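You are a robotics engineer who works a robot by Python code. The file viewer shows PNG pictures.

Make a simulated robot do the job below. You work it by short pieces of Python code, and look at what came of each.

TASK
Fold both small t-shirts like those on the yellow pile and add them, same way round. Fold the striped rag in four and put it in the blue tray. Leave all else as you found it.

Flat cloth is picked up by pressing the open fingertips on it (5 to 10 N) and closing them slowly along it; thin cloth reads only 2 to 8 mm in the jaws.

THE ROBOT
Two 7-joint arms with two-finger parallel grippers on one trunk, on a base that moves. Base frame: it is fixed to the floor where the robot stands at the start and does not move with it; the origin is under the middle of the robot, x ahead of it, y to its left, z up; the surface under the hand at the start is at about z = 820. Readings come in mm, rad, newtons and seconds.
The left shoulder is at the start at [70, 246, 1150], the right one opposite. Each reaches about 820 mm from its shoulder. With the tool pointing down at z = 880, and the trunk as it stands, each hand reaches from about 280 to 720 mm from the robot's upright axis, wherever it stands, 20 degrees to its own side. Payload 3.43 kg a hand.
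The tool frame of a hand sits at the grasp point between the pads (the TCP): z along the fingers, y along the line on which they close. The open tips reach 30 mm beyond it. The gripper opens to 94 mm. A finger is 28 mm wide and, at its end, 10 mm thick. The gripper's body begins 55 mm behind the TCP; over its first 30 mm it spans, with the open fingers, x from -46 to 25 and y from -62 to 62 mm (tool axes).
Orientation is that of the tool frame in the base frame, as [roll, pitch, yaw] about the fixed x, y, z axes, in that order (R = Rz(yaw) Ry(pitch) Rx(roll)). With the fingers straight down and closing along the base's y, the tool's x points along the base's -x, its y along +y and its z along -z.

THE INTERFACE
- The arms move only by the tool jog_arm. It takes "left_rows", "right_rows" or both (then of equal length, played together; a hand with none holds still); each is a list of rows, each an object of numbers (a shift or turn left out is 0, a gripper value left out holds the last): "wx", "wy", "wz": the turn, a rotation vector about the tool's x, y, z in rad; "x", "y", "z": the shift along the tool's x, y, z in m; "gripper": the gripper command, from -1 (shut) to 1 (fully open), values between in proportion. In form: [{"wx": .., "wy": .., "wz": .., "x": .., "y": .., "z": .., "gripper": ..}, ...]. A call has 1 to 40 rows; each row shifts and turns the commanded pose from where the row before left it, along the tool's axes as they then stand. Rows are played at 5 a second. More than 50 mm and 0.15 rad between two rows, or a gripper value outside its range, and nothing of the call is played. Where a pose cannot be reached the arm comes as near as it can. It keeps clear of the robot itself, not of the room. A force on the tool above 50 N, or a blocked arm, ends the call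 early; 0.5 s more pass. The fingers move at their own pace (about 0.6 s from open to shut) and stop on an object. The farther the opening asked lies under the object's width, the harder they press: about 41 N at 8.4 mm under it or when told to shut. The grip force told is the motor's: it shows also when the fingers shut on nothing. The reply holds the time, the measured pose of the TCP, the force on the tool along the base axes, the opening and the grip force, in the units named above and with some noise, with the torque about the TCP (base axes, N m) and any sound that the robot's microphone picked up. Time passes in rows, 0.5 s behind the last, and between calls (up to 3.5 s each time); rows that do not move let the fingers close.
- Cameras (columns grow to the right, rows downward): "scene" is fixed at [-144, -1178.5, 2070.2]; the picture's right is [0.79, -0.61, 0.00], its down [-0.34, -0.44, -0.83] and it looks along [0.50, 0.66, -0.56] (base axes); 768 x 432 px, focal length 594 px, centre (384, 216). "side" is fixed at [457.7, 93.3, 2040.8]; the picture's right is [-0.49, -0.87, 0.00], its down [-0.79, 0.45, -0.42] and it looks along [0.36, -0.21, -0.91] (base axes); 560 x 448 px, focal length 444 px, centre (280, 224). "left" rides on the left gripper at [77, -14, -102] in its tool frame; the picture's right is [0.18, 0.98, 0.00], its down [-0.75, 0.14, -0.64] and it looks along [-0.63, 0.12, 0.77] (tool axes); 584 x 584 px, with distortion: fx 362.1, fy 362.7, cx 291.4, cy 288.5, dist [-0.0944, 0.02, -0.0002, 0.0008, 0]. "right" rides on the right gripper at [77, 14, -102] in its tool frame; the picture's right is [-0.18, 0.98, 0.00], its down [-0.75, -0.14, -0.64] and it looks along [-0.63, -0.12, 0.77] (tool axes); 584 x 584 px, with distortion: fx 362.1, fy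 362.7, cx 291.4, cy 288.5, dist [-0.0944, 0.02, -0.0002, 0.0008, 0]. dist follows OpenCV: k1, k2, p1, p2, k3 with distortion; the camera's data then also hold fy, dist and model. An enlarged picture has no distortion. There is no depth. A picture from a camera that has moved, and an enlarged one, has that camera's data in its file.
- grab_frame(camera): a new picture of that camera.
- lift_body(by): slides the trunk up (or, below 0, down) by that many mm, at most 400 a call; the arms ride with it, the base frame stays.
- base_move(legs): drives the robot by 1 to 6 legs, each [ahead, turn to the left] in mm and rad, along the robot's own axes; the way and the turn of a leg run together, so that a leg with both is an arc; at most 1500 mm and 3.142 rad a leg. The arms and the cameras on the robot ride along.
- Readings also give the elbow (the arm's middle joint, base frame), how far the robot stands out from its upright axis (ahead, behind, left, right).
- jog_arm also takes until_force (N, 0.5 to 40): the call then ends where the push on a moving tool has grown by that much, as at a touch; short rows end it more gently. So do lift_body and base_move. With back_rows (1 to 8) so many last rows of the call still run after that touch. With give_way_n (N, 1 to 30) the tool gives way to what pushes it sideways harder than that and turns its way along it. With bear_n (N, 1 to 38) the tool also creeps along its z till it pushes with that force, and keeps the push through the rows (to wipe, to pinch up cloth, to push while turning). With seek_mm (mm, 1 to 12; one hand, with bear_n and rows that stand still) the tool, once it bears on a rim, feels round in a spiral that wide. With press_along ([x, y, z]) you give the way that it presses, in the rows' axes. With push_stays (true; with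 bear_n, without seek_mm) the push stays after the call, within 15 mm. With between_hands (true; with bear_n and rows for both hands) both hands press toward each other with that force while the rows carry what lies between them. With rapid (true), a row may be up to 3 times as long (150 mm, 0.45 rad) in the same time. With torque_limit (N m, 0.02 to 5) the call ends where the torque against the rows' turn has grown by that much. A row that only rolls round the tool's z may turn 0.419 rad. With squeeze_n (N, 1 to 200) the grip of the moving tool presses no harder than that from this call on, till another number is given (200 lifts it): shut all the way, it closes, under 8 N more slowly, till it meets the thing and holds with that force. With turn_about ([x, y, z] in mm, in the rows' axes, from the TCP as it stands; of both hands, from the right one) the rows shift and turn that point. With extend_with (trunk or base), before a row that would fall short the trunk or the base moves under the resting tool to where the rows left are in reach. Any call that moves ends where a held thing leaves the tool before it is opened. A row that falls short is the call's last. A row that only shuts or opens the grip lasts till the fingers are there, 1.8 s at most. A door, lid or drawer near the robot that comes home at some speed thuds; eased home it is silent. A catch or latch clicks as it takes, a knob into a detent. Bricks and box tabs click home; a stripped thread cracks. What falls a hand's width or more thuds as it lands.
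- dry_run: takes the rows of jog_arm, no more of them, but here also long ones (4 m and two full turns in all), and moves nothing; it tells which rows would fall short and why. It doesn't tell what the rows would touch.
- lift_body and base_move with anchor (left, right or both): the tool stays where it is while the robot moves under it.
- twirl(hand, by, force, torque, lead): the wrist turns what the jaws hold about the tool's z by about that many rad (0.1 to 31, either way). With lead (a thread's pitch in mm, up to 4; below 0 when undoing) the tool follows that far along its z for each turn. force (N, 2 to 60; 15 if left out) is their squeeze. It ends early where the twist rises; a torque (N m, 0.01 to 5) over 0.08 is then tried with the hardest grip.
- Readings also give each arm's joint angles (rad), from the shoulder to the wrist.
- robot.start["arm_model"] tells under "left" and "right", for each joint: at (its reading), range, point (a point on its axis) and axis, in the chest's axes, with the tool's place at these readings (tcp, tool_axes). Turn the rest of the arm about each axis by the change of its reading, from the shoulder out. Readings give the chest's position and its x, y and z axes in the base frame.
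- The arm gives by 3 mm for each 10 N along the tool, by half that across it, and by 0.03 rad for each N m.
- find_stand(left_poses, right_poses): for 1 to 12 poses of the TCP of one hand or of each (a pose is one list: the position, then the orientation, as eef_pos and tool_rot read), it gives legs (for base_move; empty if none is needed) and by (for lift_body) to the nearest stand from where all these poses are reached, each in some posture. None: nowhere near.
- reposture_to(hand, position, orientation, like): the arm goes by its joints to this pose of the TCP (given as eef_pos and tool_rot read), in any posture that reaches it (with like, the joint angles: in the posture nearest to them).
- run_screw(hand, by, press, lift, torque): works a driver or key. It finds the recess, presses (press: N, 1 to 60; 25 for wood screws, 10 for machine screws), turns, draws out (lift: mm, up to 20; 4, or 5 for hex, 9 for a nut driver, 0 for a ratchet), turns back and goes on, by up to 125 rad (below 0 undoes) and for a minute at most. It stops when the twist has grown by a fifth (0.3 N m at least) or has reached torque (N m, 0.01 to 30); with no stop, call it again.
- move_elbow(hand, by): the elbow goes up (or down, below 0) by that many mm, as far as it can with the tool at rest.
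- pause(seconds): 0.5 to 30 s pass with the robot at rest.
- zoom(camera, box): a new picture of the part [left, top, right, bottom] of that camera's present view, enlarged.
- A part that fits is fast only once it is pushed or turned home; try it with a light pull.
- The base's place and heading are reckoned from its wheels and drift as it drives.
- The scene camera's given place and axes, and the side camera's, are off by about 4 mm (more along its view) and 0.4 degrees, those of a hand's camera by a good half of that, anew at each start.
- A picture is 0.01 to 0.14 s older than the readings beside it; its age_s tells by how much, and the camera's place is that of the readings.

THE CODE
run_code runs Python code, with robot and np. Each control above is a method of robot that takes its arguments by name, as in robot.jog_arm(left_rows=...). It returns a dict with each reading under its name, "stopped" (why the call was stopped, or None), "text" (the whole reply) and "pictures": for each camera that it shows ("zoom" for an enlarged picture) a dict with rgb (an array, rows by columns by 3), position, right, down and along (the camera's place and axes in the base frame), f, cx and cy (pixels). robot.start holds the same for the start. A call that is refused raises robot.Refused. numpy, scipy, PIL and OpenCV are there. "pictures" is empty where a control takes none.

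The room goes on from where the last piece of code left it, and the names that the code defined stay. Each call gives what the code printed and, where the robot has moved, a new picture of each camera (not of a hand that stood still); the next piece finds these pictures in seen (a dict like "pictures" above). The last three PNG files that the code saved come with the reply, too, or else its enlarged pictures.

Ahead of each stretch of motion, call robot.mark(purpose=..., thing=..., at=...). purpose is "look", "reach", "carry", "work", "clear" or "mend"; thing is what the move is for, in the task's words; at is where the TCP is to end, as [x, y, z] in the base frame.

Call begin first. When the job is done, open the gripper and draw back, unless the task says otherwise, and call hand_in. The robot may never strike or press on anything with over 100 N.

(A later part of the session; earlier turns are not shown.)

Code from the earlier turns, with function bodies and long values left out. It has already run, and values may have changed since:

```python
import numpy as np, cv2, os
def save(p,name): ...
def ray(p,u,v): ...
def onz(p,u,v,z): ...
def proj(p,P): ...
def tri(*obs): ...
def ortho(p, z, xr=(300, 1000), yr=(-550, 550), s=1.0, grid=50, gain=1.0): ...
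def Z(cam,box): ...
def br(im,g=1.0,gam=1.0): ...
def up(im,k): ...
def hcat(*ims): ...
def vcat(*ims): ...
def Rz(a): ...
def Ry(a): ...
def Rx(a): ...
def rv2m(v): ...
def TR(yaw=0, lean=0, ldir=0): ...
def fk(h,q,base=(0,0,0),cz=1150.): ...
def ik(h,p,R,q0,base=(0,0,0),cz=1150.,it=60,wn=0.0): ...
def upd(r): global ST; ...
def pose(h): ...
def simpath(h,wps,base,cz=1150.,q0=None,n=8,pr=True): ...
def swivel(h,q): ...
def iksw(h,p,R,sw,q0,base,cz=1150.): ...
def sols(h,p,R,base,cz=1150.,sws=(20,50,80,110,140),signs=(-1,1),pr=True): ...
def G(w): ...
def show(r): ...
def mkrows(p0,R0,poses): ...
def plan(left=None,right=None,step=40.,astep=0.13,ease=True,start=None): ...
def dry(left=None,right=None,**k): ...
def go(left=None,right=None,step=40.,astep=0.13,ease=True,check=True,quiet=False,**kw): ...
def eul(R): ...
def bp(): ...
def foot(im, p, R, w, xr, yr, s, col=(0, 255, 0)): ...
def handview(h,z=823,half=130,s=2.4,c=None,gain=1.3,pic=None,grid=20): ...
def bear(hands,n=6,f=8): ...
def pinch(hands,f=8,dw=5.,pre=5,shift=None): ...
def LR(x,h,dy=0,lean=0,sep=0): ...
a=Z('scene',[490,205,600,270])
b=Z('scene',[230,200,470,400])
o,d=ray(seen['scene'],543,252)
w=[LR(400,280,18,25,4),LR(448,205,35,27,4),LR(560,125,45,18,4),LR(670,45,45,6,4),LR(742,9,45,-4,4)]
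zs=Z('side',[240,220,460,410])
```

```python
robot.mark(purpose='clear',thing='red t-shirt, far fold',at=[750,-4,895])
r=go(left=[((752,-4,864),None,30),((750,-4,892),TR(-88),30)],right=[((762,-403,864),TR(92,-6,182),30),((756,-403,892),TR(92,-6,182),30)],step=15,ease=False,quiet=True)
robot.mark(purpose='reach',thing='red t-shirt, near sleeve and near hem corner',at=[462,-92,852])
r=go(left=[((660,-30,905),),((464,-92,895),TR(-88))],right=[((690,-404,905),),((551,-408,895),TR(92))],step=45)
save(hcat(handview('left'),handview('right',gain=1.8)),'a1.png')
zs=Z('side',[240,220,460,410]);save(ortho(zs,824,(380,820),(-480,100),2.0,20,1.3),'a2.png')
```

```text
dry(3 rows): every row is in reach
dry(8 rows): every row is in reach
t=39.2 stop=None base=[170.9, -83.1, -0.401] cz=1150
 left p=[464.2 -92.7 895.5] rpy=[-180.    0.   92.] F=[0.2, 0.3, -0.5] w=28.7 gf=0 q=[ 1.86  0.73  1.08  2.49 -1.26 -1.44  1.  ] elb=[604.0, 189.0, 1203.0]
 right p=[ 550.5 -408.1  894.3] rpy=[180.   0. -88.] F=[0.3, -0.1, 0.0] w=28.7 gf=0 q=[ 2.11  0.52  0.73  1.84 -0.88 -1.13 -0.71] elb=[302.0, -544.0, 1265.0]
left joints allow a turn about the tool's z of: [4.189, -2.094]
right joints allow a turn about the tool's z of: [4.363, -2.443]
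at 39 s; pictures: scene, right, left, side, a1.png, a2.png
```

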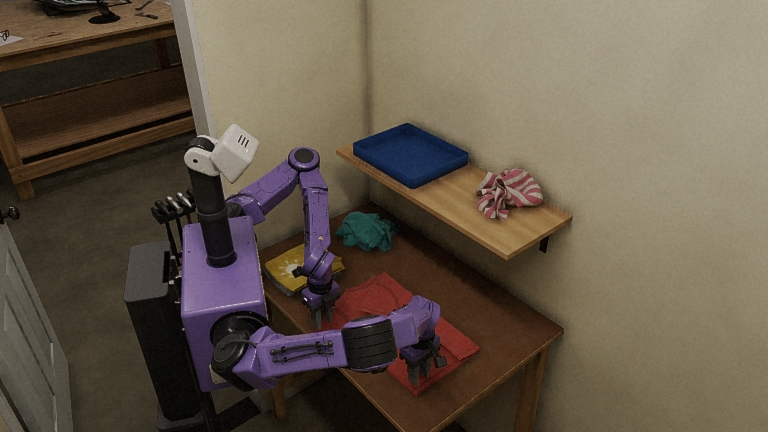

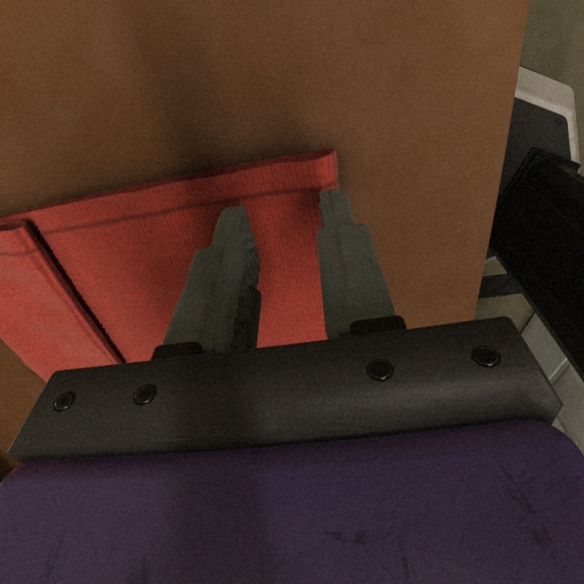

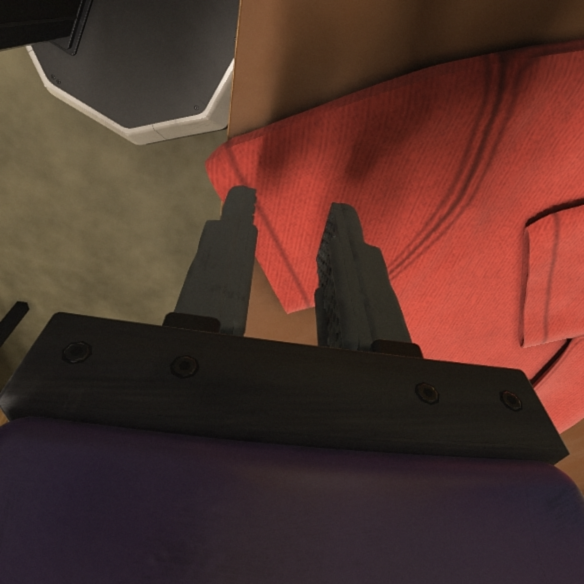

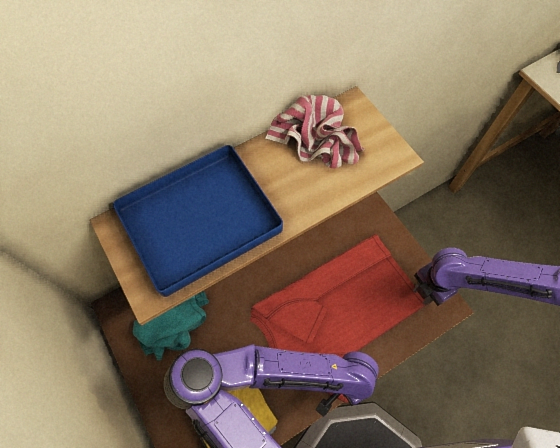

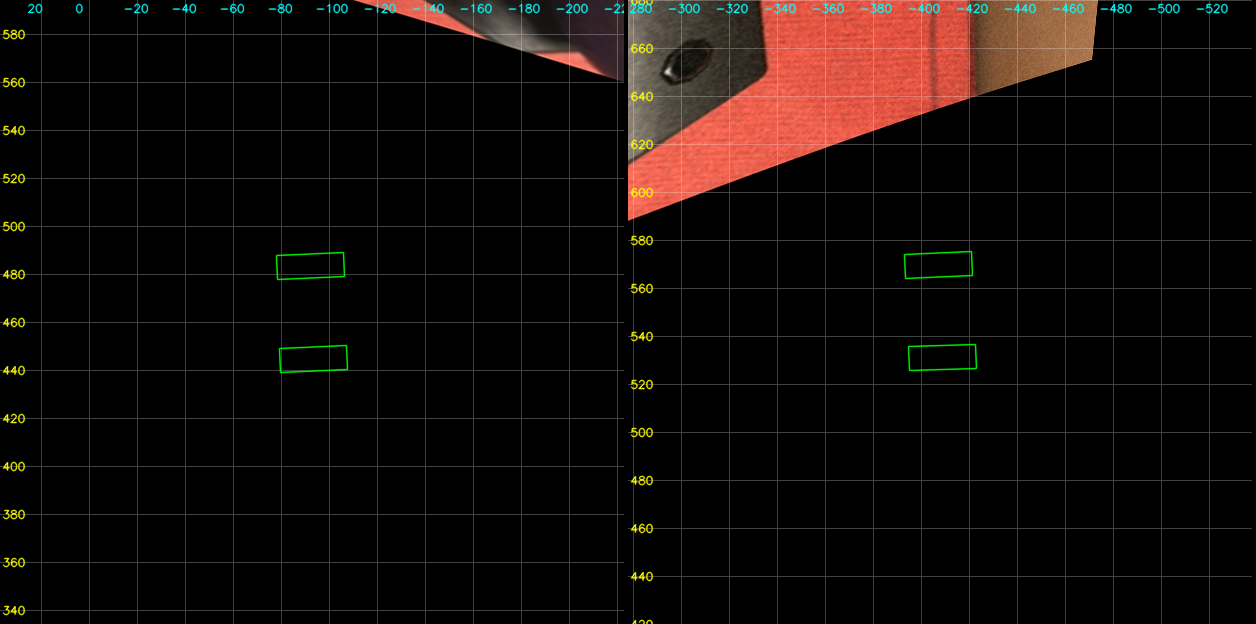

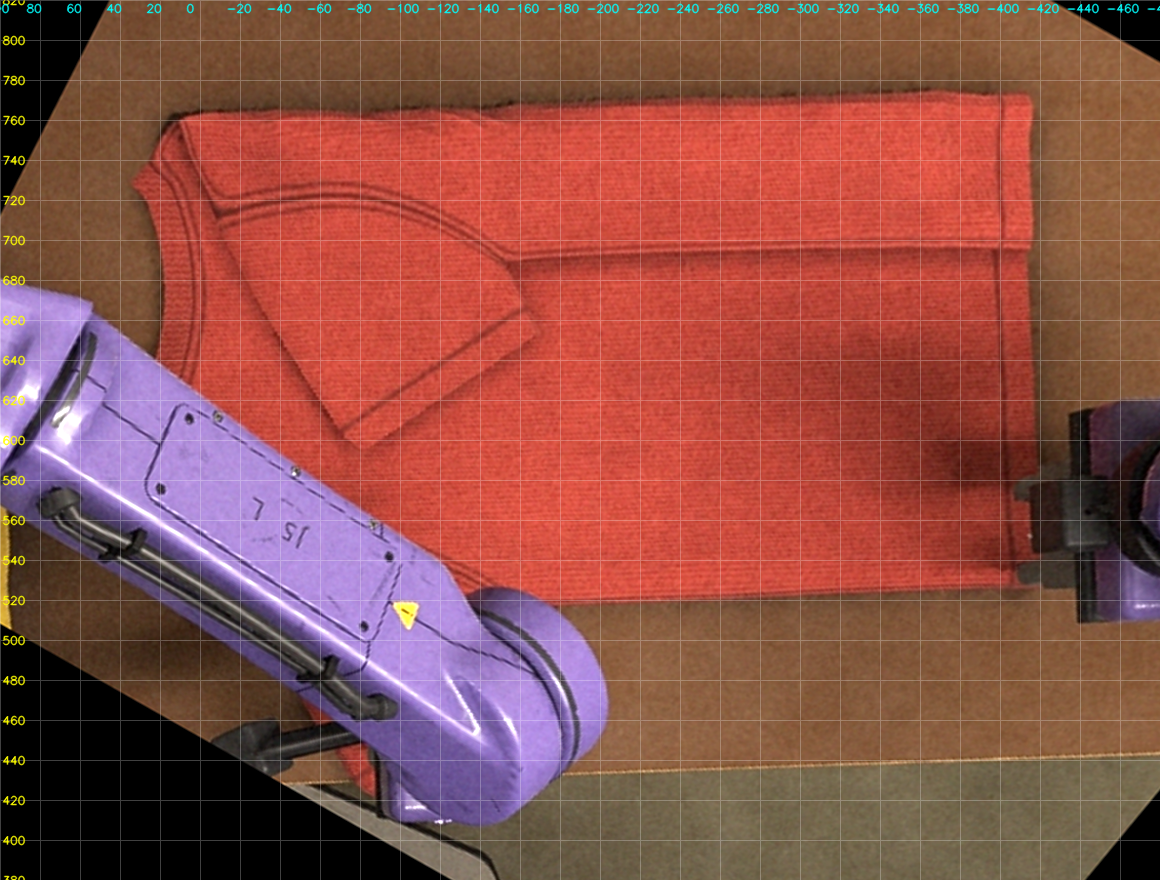

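```python
def F(cam): return robot.grab_frame(camera=cam)['pictures'][cam]
def hv(h,**k): return handview(h,pic=F(h),**k)
save(hcat(hv('left'),hv('right',gain=1.8)),'a1.png')
print('hem corner',onz(seen['right'],337,150,823),'flap edge',onz(seen['right'],25,222,828))
print('sleeve tip',onz(seen['left'],206,165,821),'armpit corner',onz(seen['left'],288,314,823),'other tip',onz(seen['left'],527,227,828))
```

```text
hem corner [ 525.3 -424.9  823. ] flap edge [ 696.9 -415.7  828. ]
sleeve tip [419.4 -91.7 821. ] armpit corner [ 481.5 -181.7  823. ] other tip [595.4 -82.7 828. ]
at 39 s; pictures: a1.png
```

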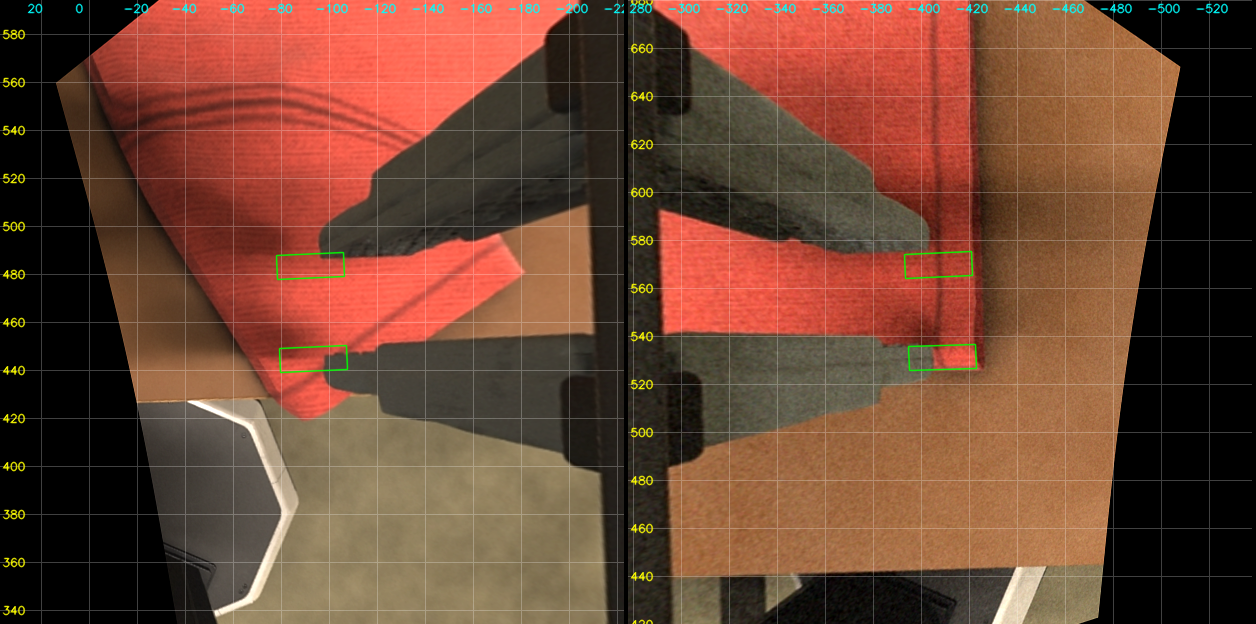

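```python
r=go(left=[((460.5,-91,858),TR(-88))],right=[((551.5,-408,858),TR(92))],step=25,quiet=True)
r=pinch(['left','right'],pre=5,dw=4,shift={'left':1,'right':-1})
a=Z('left',[190,110,400,320]);b=Z('right',[190,110,400,320])
save(hcat(br(a,1.6,.8),br(b,1.8,.8)),'a1.png')
```

```text
dry(2 rows): every row is in reach
t=42.9 stop=None base=[170.9, -83.1, -0.401] cz=1150
 left p=[470.7 -90.7 852.5] rpy=[-180.    0.   92.] F=[-3.1, 0.6, 7.7] w=0.0 gf=32 q=[ 1.78  0.71  0.99  2.43 -1.43 -1.36  0.98] elb=[609.0, 183.0, 1182.0]
 right p=[ 563.6 -407.   852. ] rpy=[-180.   -0.  -88.] F=[-2.9, 0.3, 8.8] w=1.5 gf=41 q=[ 1.99  0.46  0.73  1.74 -0.95 -1.06 -0.72] elb=[326.0, -535.0, 1240.0]
left joints allow a turn about the tool's z of: [4.014, -2.094]
right joints allow a turn about the tool's z of: [4.538, -2.443]
at 43 s; pictures: scene, right, left, side, a1.png
```

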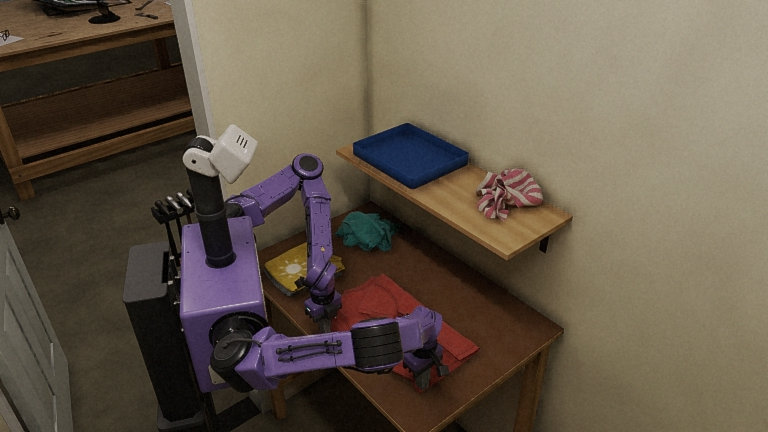

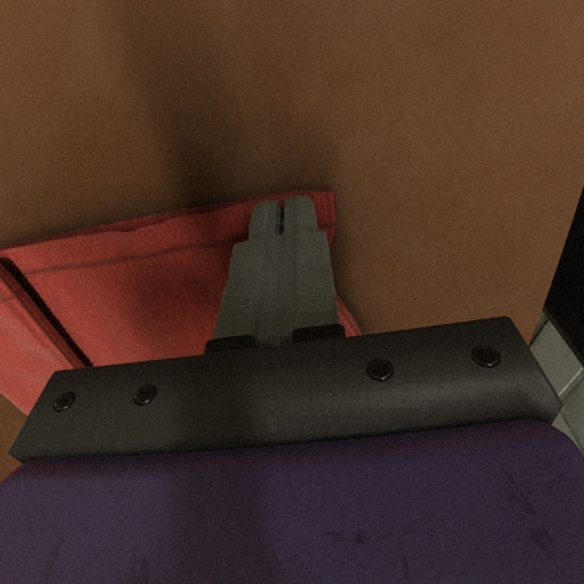

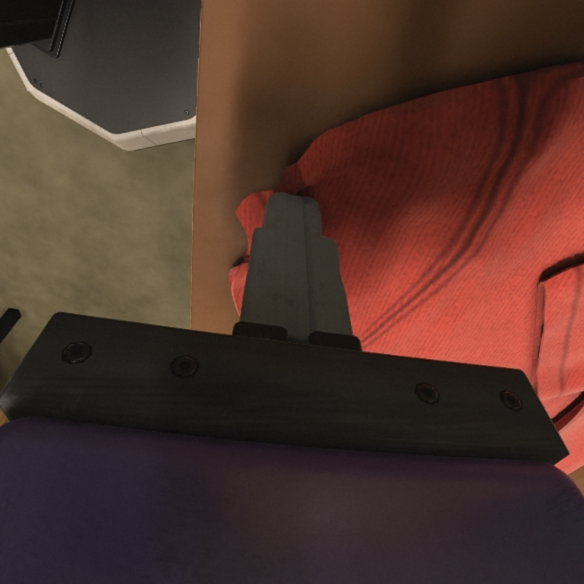

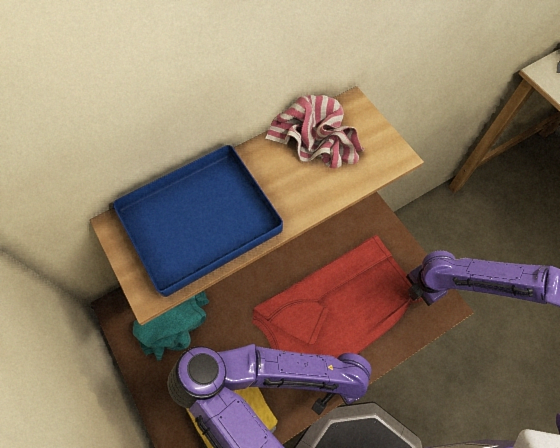

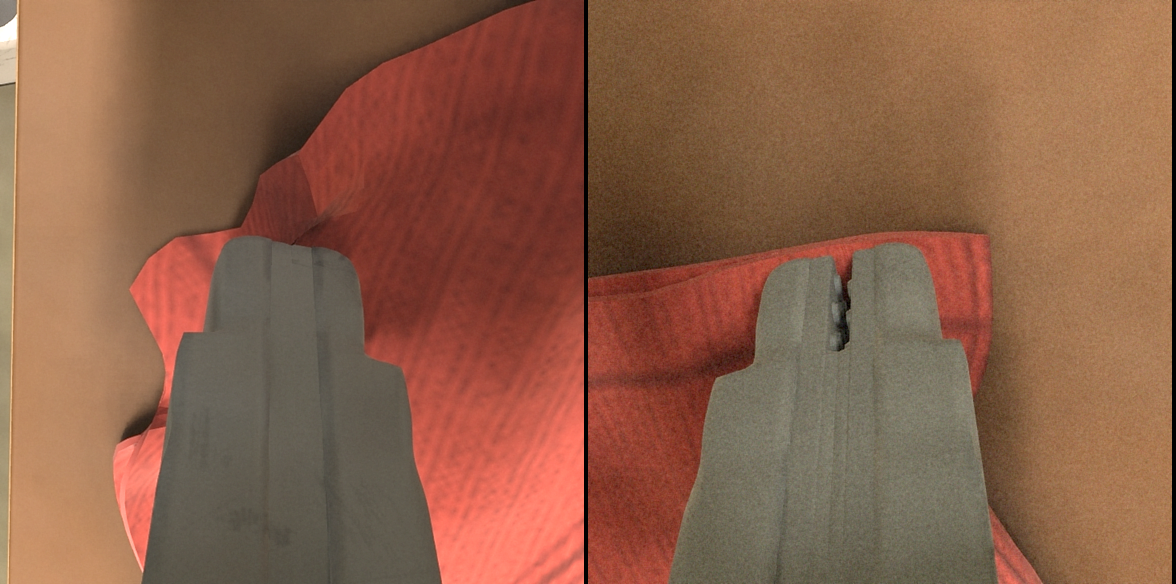

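```python
robot.mark(purpose='mend',thing='red t-shirt, missed pinch at sleeve and hem corner',at=[475,-92,885])
r=go(left=[((471,-91,866),None,0),((473,-92,888),None,46)],right=[((564,-407,866),None,0),((562,-407,888),None,46)],step=20,ease=False)
save(hcat(hv('left'),hv('right',gain=1.8)),'a1.png')
```

```text
dry(3 rows): every row is in reach
t=44.0 stop=None base=[171.0, -83.1, -0.401] cz=1150
 left p=[475.2 -92.  885.6] rpy=[-180.    0.   92.] F=[-0.8, 0.2, -1.2] w=46.4 gf=0 q=[ 1.88  0.73  1.02  2.46 -1.29 -1.4   0.96] elb=[604.0, 190.0, 1206.0]
 right p=[ 563.1 -407.6  884.9] rpy=[-180.   -0.  -88.] F=[-0.2, 0.4, -0.4] w=45.8 gf=0 q=[ 2.08  0.48  0.73  1.78 -0.87 -1.12 -0.72] elb=[314.0, -537.0, 1259.0]
left joints allow a turn about the tool's z of: [4.014, -2.094]
right joints allow a turn about the tool's z of: [4.363, -2.443]
at 44 s; pictures: scene, right, left, side, a1.png
```

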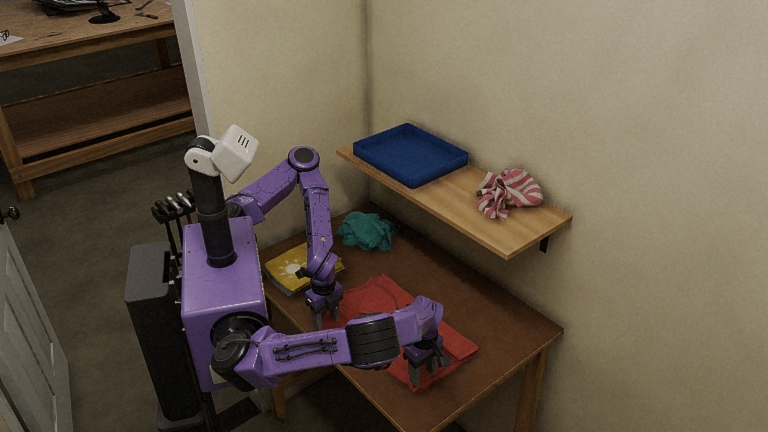

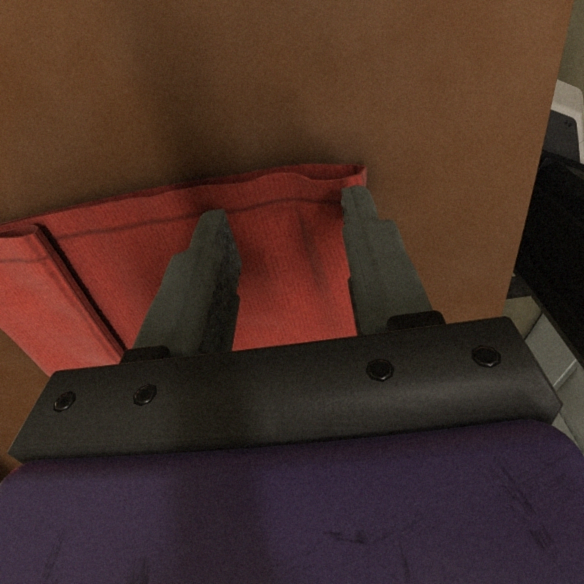

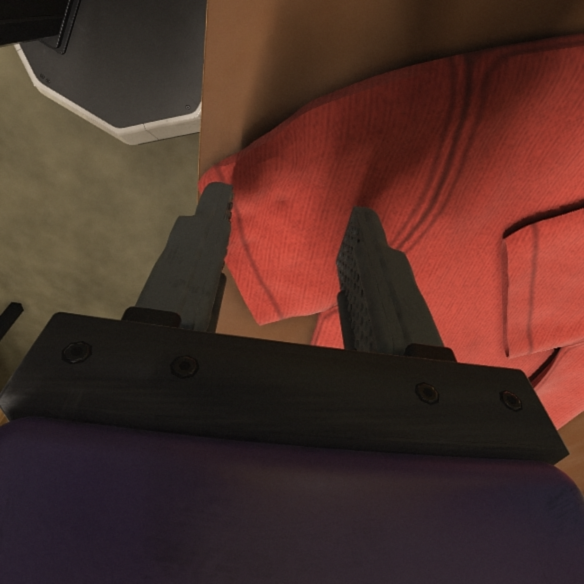

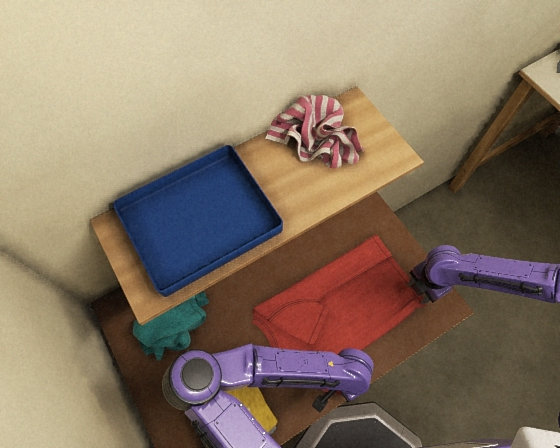

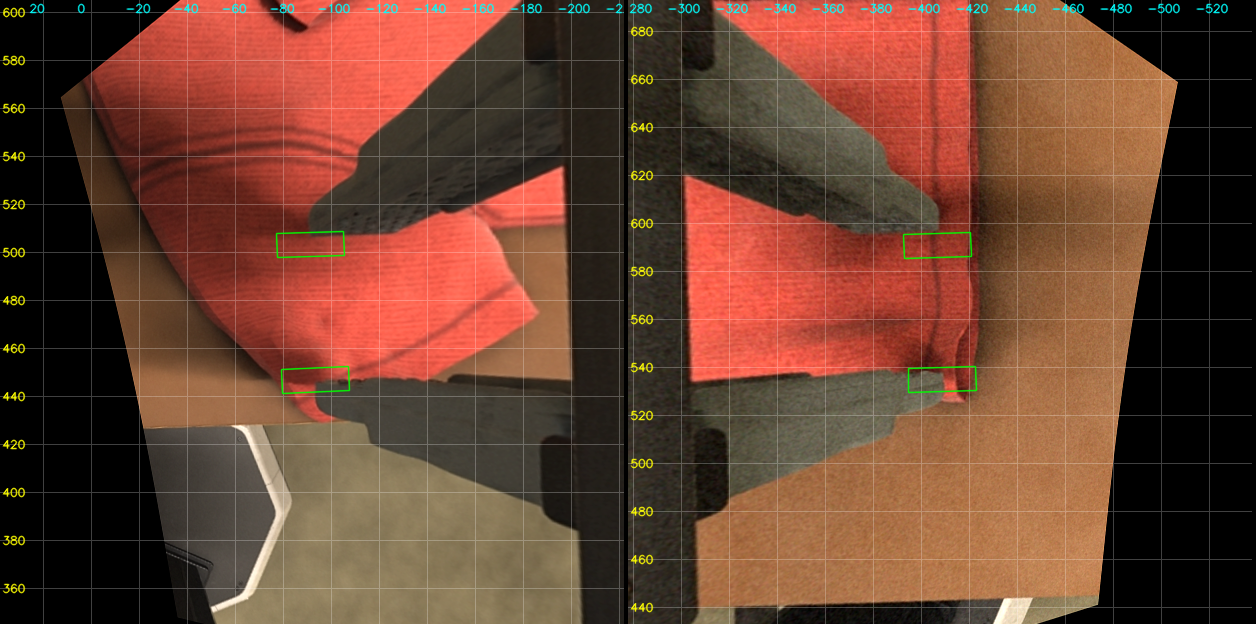

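```python
a=Z('left',[170,80,420,330]);b=Z('right',[200,120,400,320]);c=Z('scene',[385,335,485,405])
save(hcat(br(a,1.3,.9),br(b,1.8,.8)),'a1.png');save(br(c,1.5,.8),'a2.png')
print(r['text'])
```

```text
t: 44.0
left_eef_pos: [475.2, -92.0, 885.6]
left_tool_rot: [-3.14, 0.002, 1.608]
left_force: [-0.8, 0.2, -1.2]
left_torque: [-0.05, -0.12, -0.02]
left_grip_width: 46.4
left_gripper_force: 0.1
left_joint angles: [1.88, 0.73, 1.025, 2.463, -1.292, -1.396, 0.956]
left_elbow: [604.0, 190.0, 1206.0]
right_eef_pos: [563.1, -407.6, 884.9]
right_tool_rot: [-3.142, -0.004, -1.536]
right_force: [-0.2, 0.4, -0.4]
right_torque: [-0.05, -0.03, 0.0]
right_grip_width: 45.8
right_gripper_force: 0.1
right_joint angles: [2.077, 0.48, 0.733, 1.782, -0.874, -1.119, -0.719]
right_elbow: [314.0, -537.0, 1259.0]
left joints allow a turn about the tool's z of: [4.014, -2.094]
right joints allow a turn about the tool's z of: [4.363, -2.443]
trunk travel left (down, up): [-730.0, 110.0]
robot x, y, heading: [171.0, -83.1, -0.401]
stands out: [550.0, 270.0, 500.0, 440.0]
chest position: [166.9, -81.3, 1149.6]
chest axes: [[0.9208, -0.39, -0.0003], [0.39, 0.9208, 0.0], [0.0002, -0.0001, 1.0]]
at 44 s; pictures: a1.png, a2.png
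```

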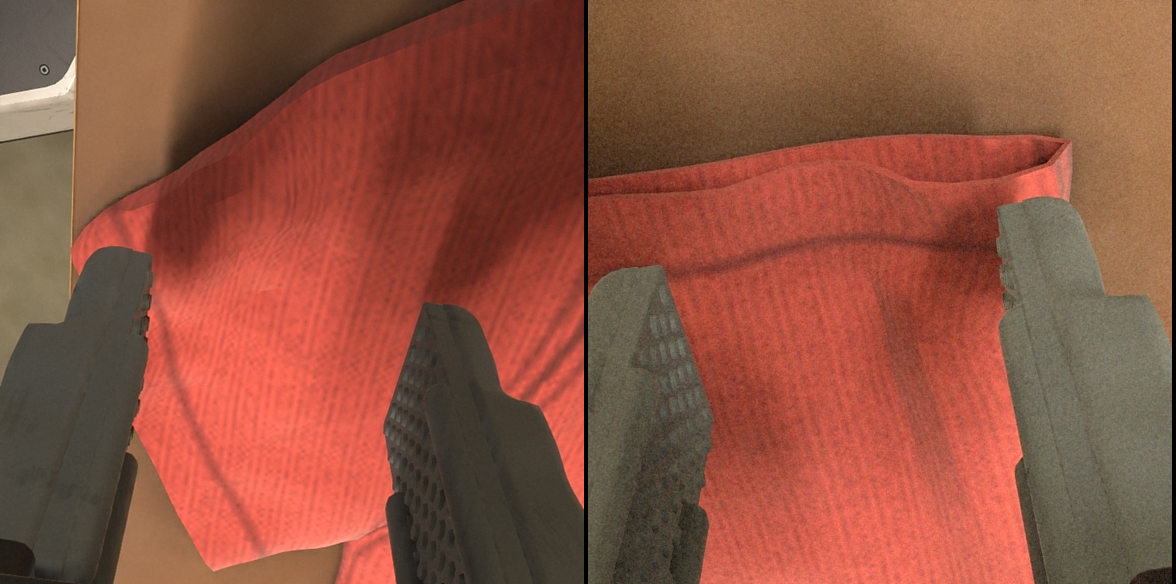

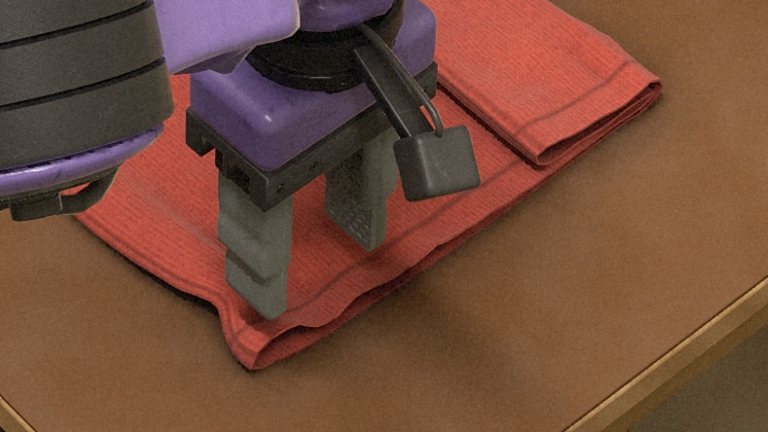

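```python
robot.mark(purpose='reach',thing='red t-shirt, near sleeve and near hem corner',at=[473,-92,852])
r=go(left=[((473,-92,858),TR(-88))],right=[((557,-407,858),TR(92))],step=25,quiet=True)
r=pinch(['left','right'],pre=5,dw=5)
a=Z('left',[190,110,400,320]);b=Z('right',[190,110,400,320])
save(hcat(br(a,1.6,.8),br(b,1.8,.8)),'a1.png')
zs=Z('side',[240,220,460,410]);save(ortho(zs,824,(380,820),(-480,100),2.0,20,1.3),'a2.png')
```

```text
dry(2 rows): every row is in reach
t=52.8 stop=None base=[170.9, -83.1, -0.401] cz=1151
 left p=[472.3 -91.8 852.5] rpy=[180.   0.  92.] F=[0.5, -0.3, 7.8] w=3.6 gf=41 q=[ 1.78  0.7   0.98  2.42 -1.44 -1.36  0.98] elb=[610.0, 180.0, 1184.0]
 right p=[ 557.2 -406.6  852. ] rpy=[-180.   -0.  -88.] F=[-1.1, -0.9, 8.1] w=4.9 gf=7 q=[ 2.02  0.46  0.7   1.77 -0.95 -1.03 -0.72] elb=[324.0, -535.0, 1246.0]
left joints allow a turn about the tool's z of: [4.014, -2.094]
right joints allow a turn about the tool's z of: [4.538, -2.443]
at 53 s; pictures: scene, right, left, side, a1.png, a2.png
```

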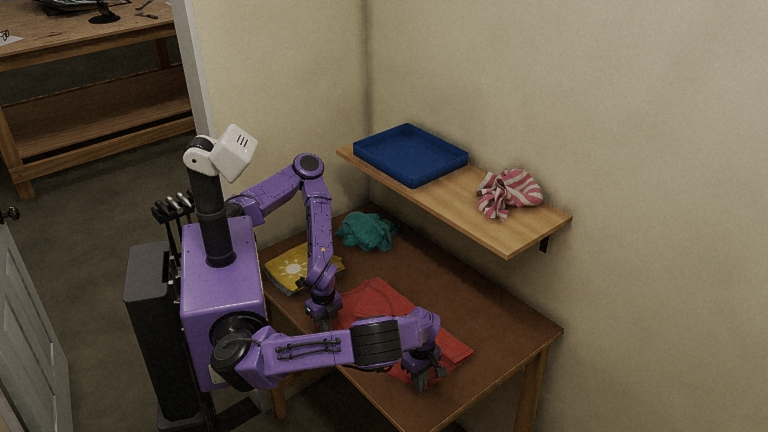

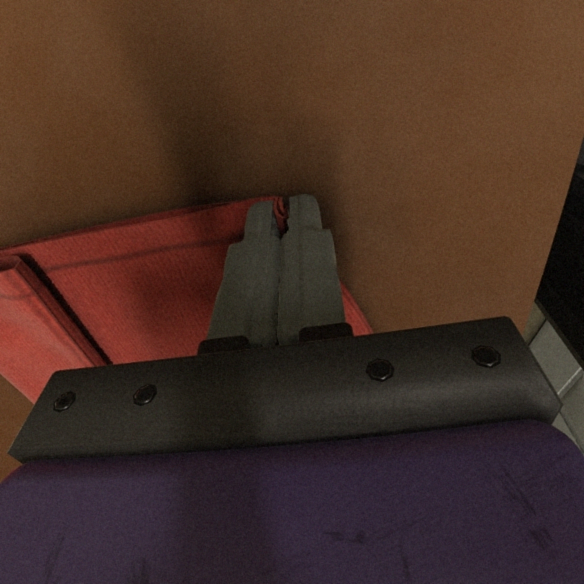

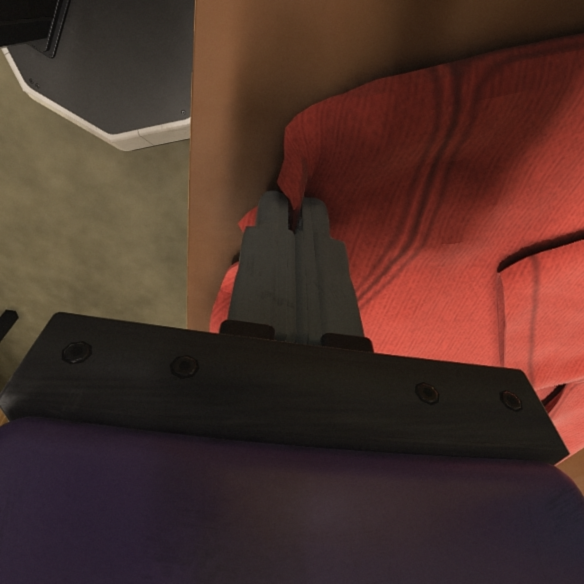

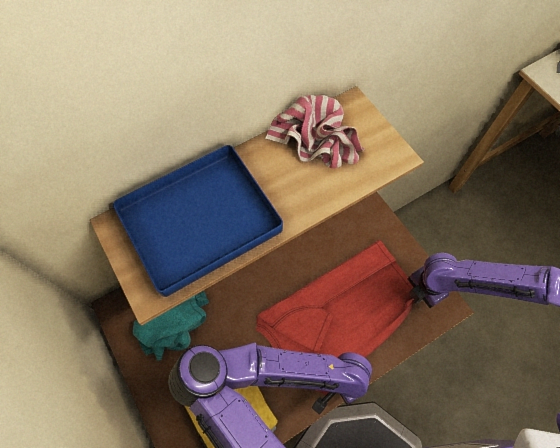

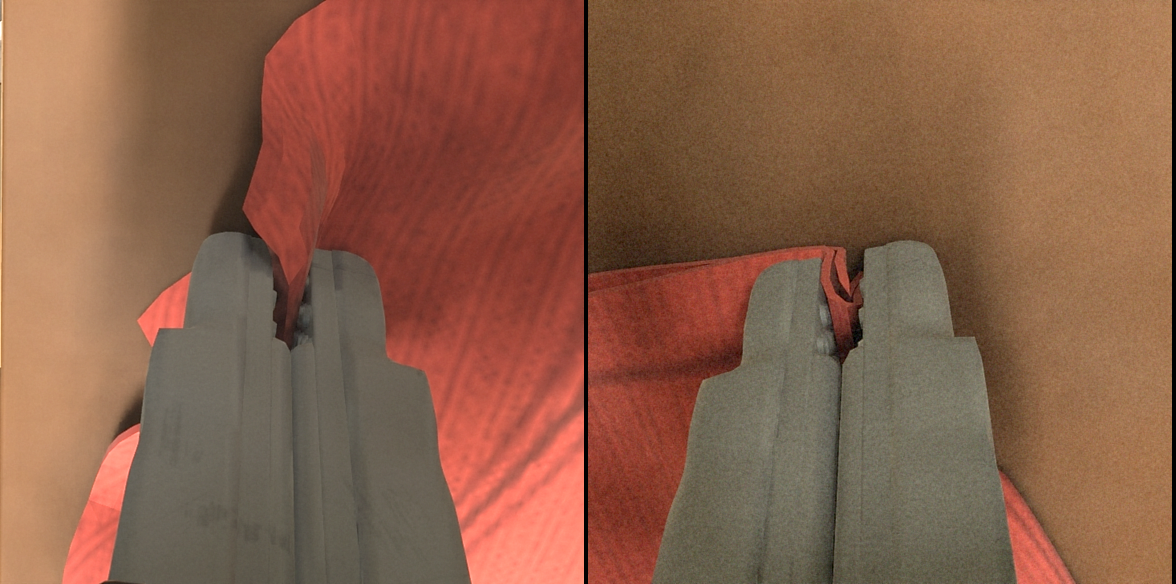

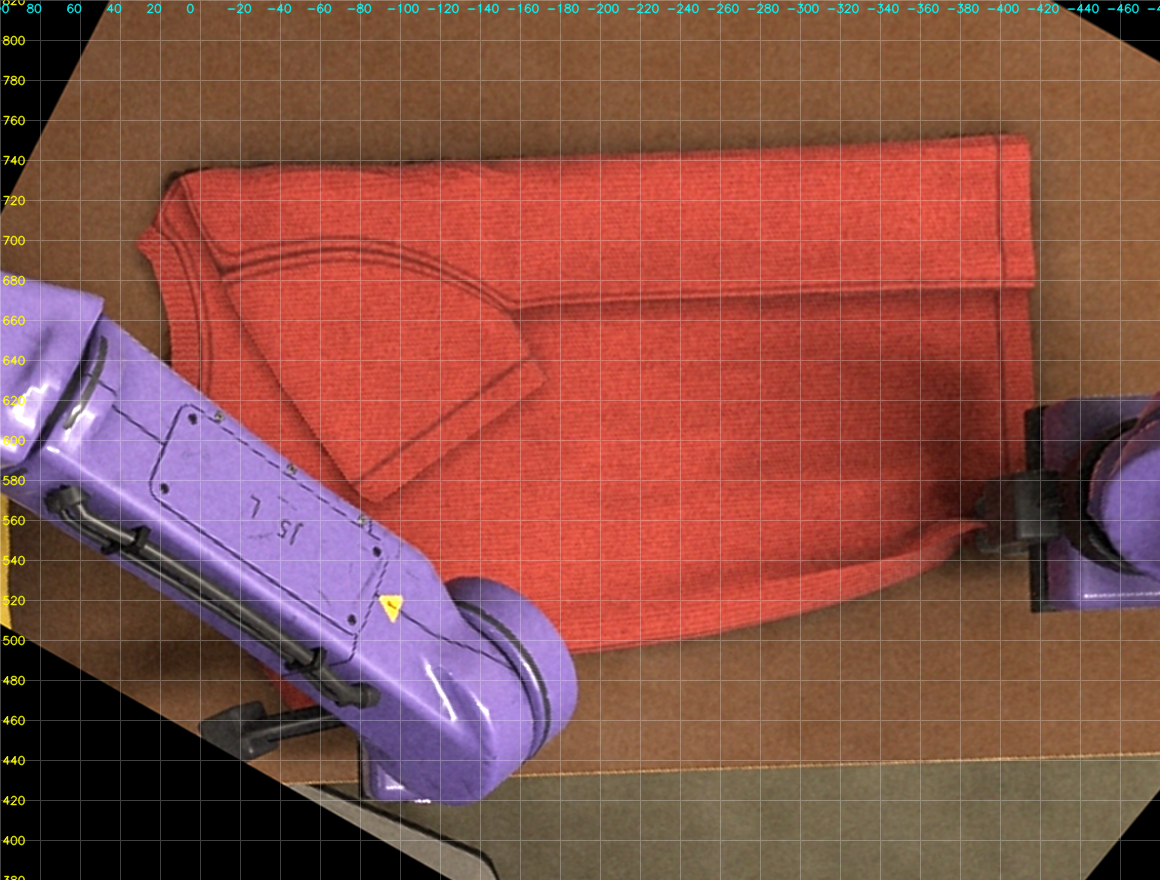

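```python
def tip(p,R,w=None): return (np.array(p,float)-30*R[:,2],R,w)
robot.mark(purpose='work',thing='red t-shirt: fold the near side and sleeve in',at=[662,-85,865])
Lw=[];Rw=[]
for a in np.linspace(0,np.pi,7)[1:]:
    f=a/np.pi;c=(1-np.cos(a))/2
    x=472+(645-472)*c;Lw.append(tip((x,-92+0.04*(x-472),822+72*np.sin(a)+18*f),TR(-88,35*f,182)))
    x=557+(597-557)*c;Rw.append(tip((x,-407+0.04*(x-557),822+18*np.sin(a)+15*f),TR(92,35*f,182)))
r=go(left=Lw,right=Rw,step=18)
zs=Z('side',[240,220,460,410]);save(ortho(zs,826,(380,820),(-480,100),2.0,20,1.3),'a2.png')
```

```text
dry(16 rows): every row is in reach
t=56.6 stop=None base=[170.9, -83.1, -0.401] cz=1146
 left p=[663.  -85.2 859.9] rpy=[-145.   -0.   92.] F=[0.1, 0.6, 0.0] w=3.6 gf=41 q=[ 1.62  0.72  1.12  1.46 -0.38 -1.76 -0.02] elb=[611.0, 182.0, 1146.0]
 right p=[ 614.3 -405.1  858.2] rpy=[145.   0. -87.] F=[0.7, -1.1, 0.5] w=4.8 gf=6 q=[ 1.63 -0.04  0.73  0.7  -0.03 -2.15 -0.75] elb=[413.0, -421.0, 1142.0]
left joints allow a turn about the tool's z of: [3.84, -4.014]
right joints allow a turn about the tool's z of: [4.014, -2.793]
at 57 s; pictures: scene, right, left, side, a2.png
```

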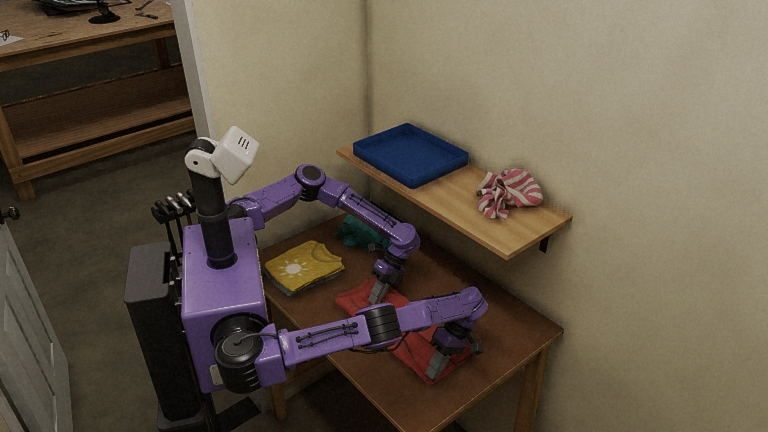

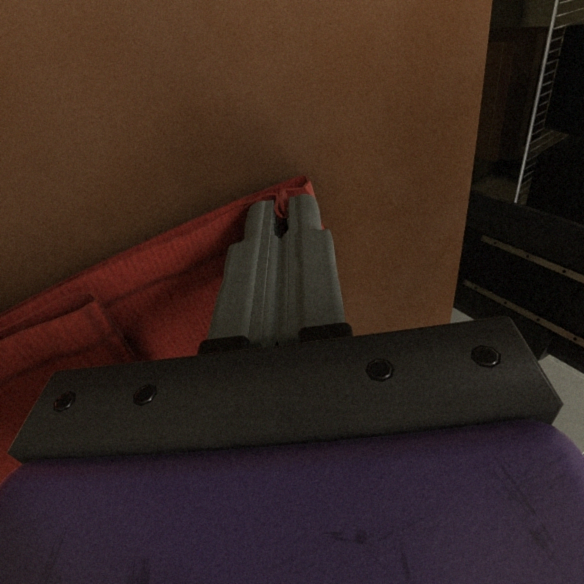

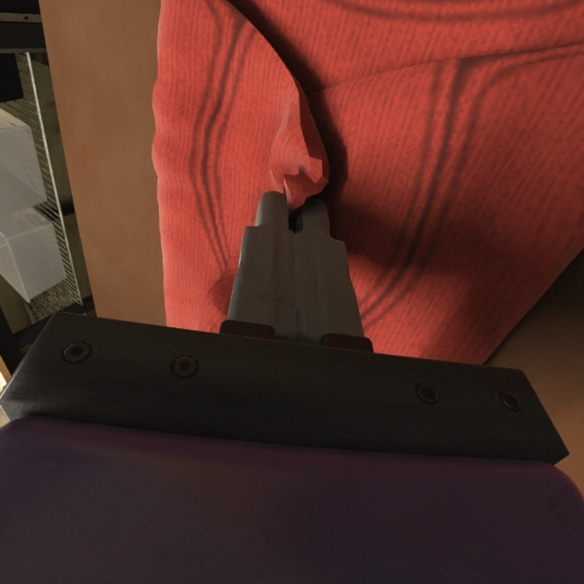

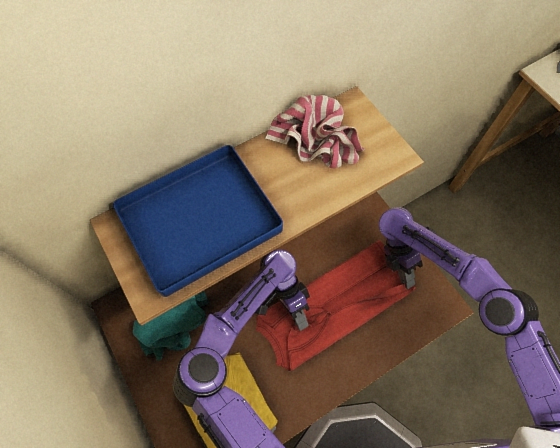

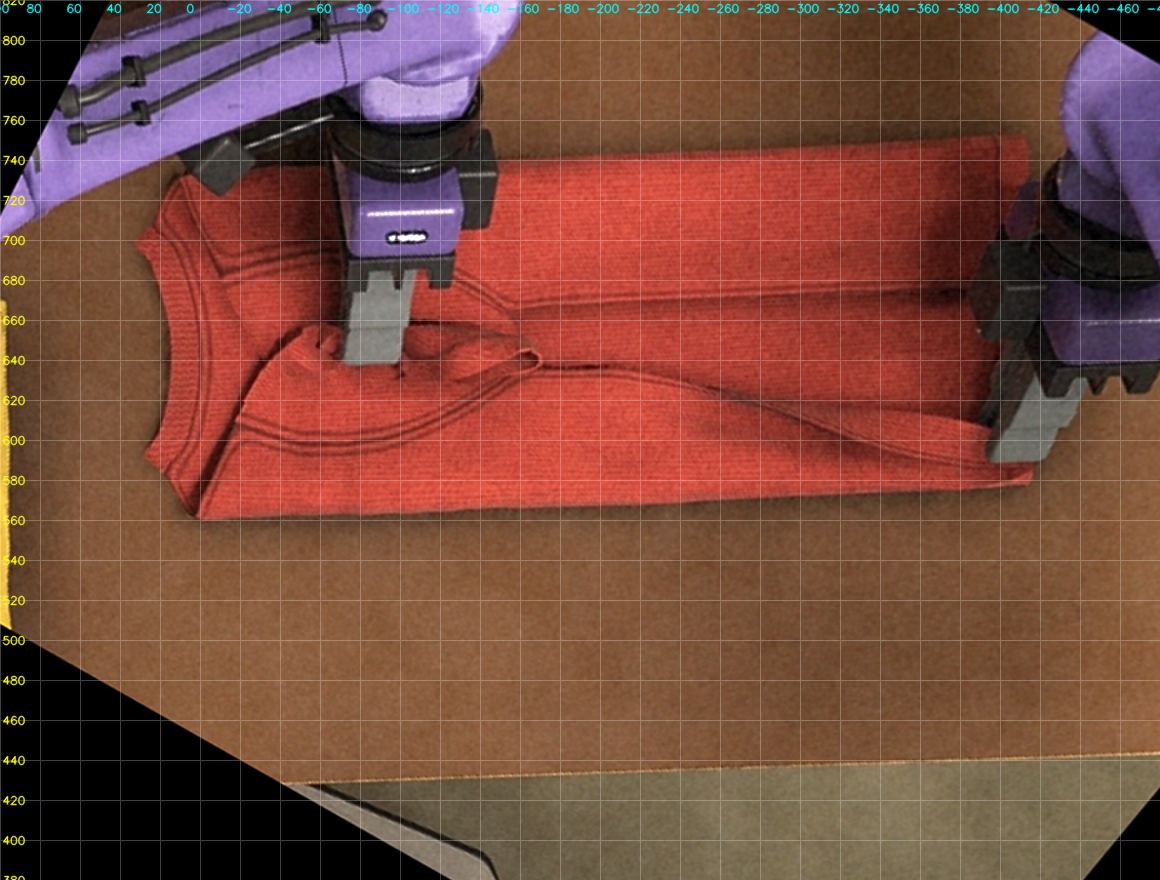

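```python
robot.mark(purpose='clear',thing='red t-shirt, near side',at=[700,-83,900])
r=go(left=[tip((649,-85,846),TR(-88,33,182),28),tip((705,-83,845),TR(-88,15,182)),tip((715,-83,866),TR(-88,8,182))],
     right=[tip((601,-405,843),TR(92,33,182),28),tip((652,-403,840),TR(92,15,182)),tip((660,-403,866),TR(92,8,182))],step=14,ease=False)
zs=Z('side',[240,220,460,410]);save(ortho(zs,826,(480,820),(-480,100),2.0,20,1.3),'a2.png')
```

```text
dry(7 rows): every row is in reach
t=58.7 stop=None base=[170.9, -83.1, -0.401] cz=1149
 left p=[719.8 -83.1 895.6] rpy=[-172.   -0.   92.] F=[0.2, 0.4, -1.0] w=26.6 gf=0 q=[ 1.78  0.79  1.11  1.64 -0.84 -1.56  0.09] elb=[603.0, 205.0, 1183.0]
 right p=[ 664.6 -403.   894.6] rpy=[172.   0. -88.] F=[-0.2, -0.3, -0.1] w=26.8 gf=0 q=[ 1.88  0.13  0.77  1.09 -0.42 -1.48 -0.92] elb=[389.0, -461.0, 1216.0]
left joints allow a turn about the tool's z of: [3.316, -4.189]
right joints allow a turn about the tool's z of: [4.363, -2.443]
at 59 s; pictures: scene, right, left, side, a2.png
```

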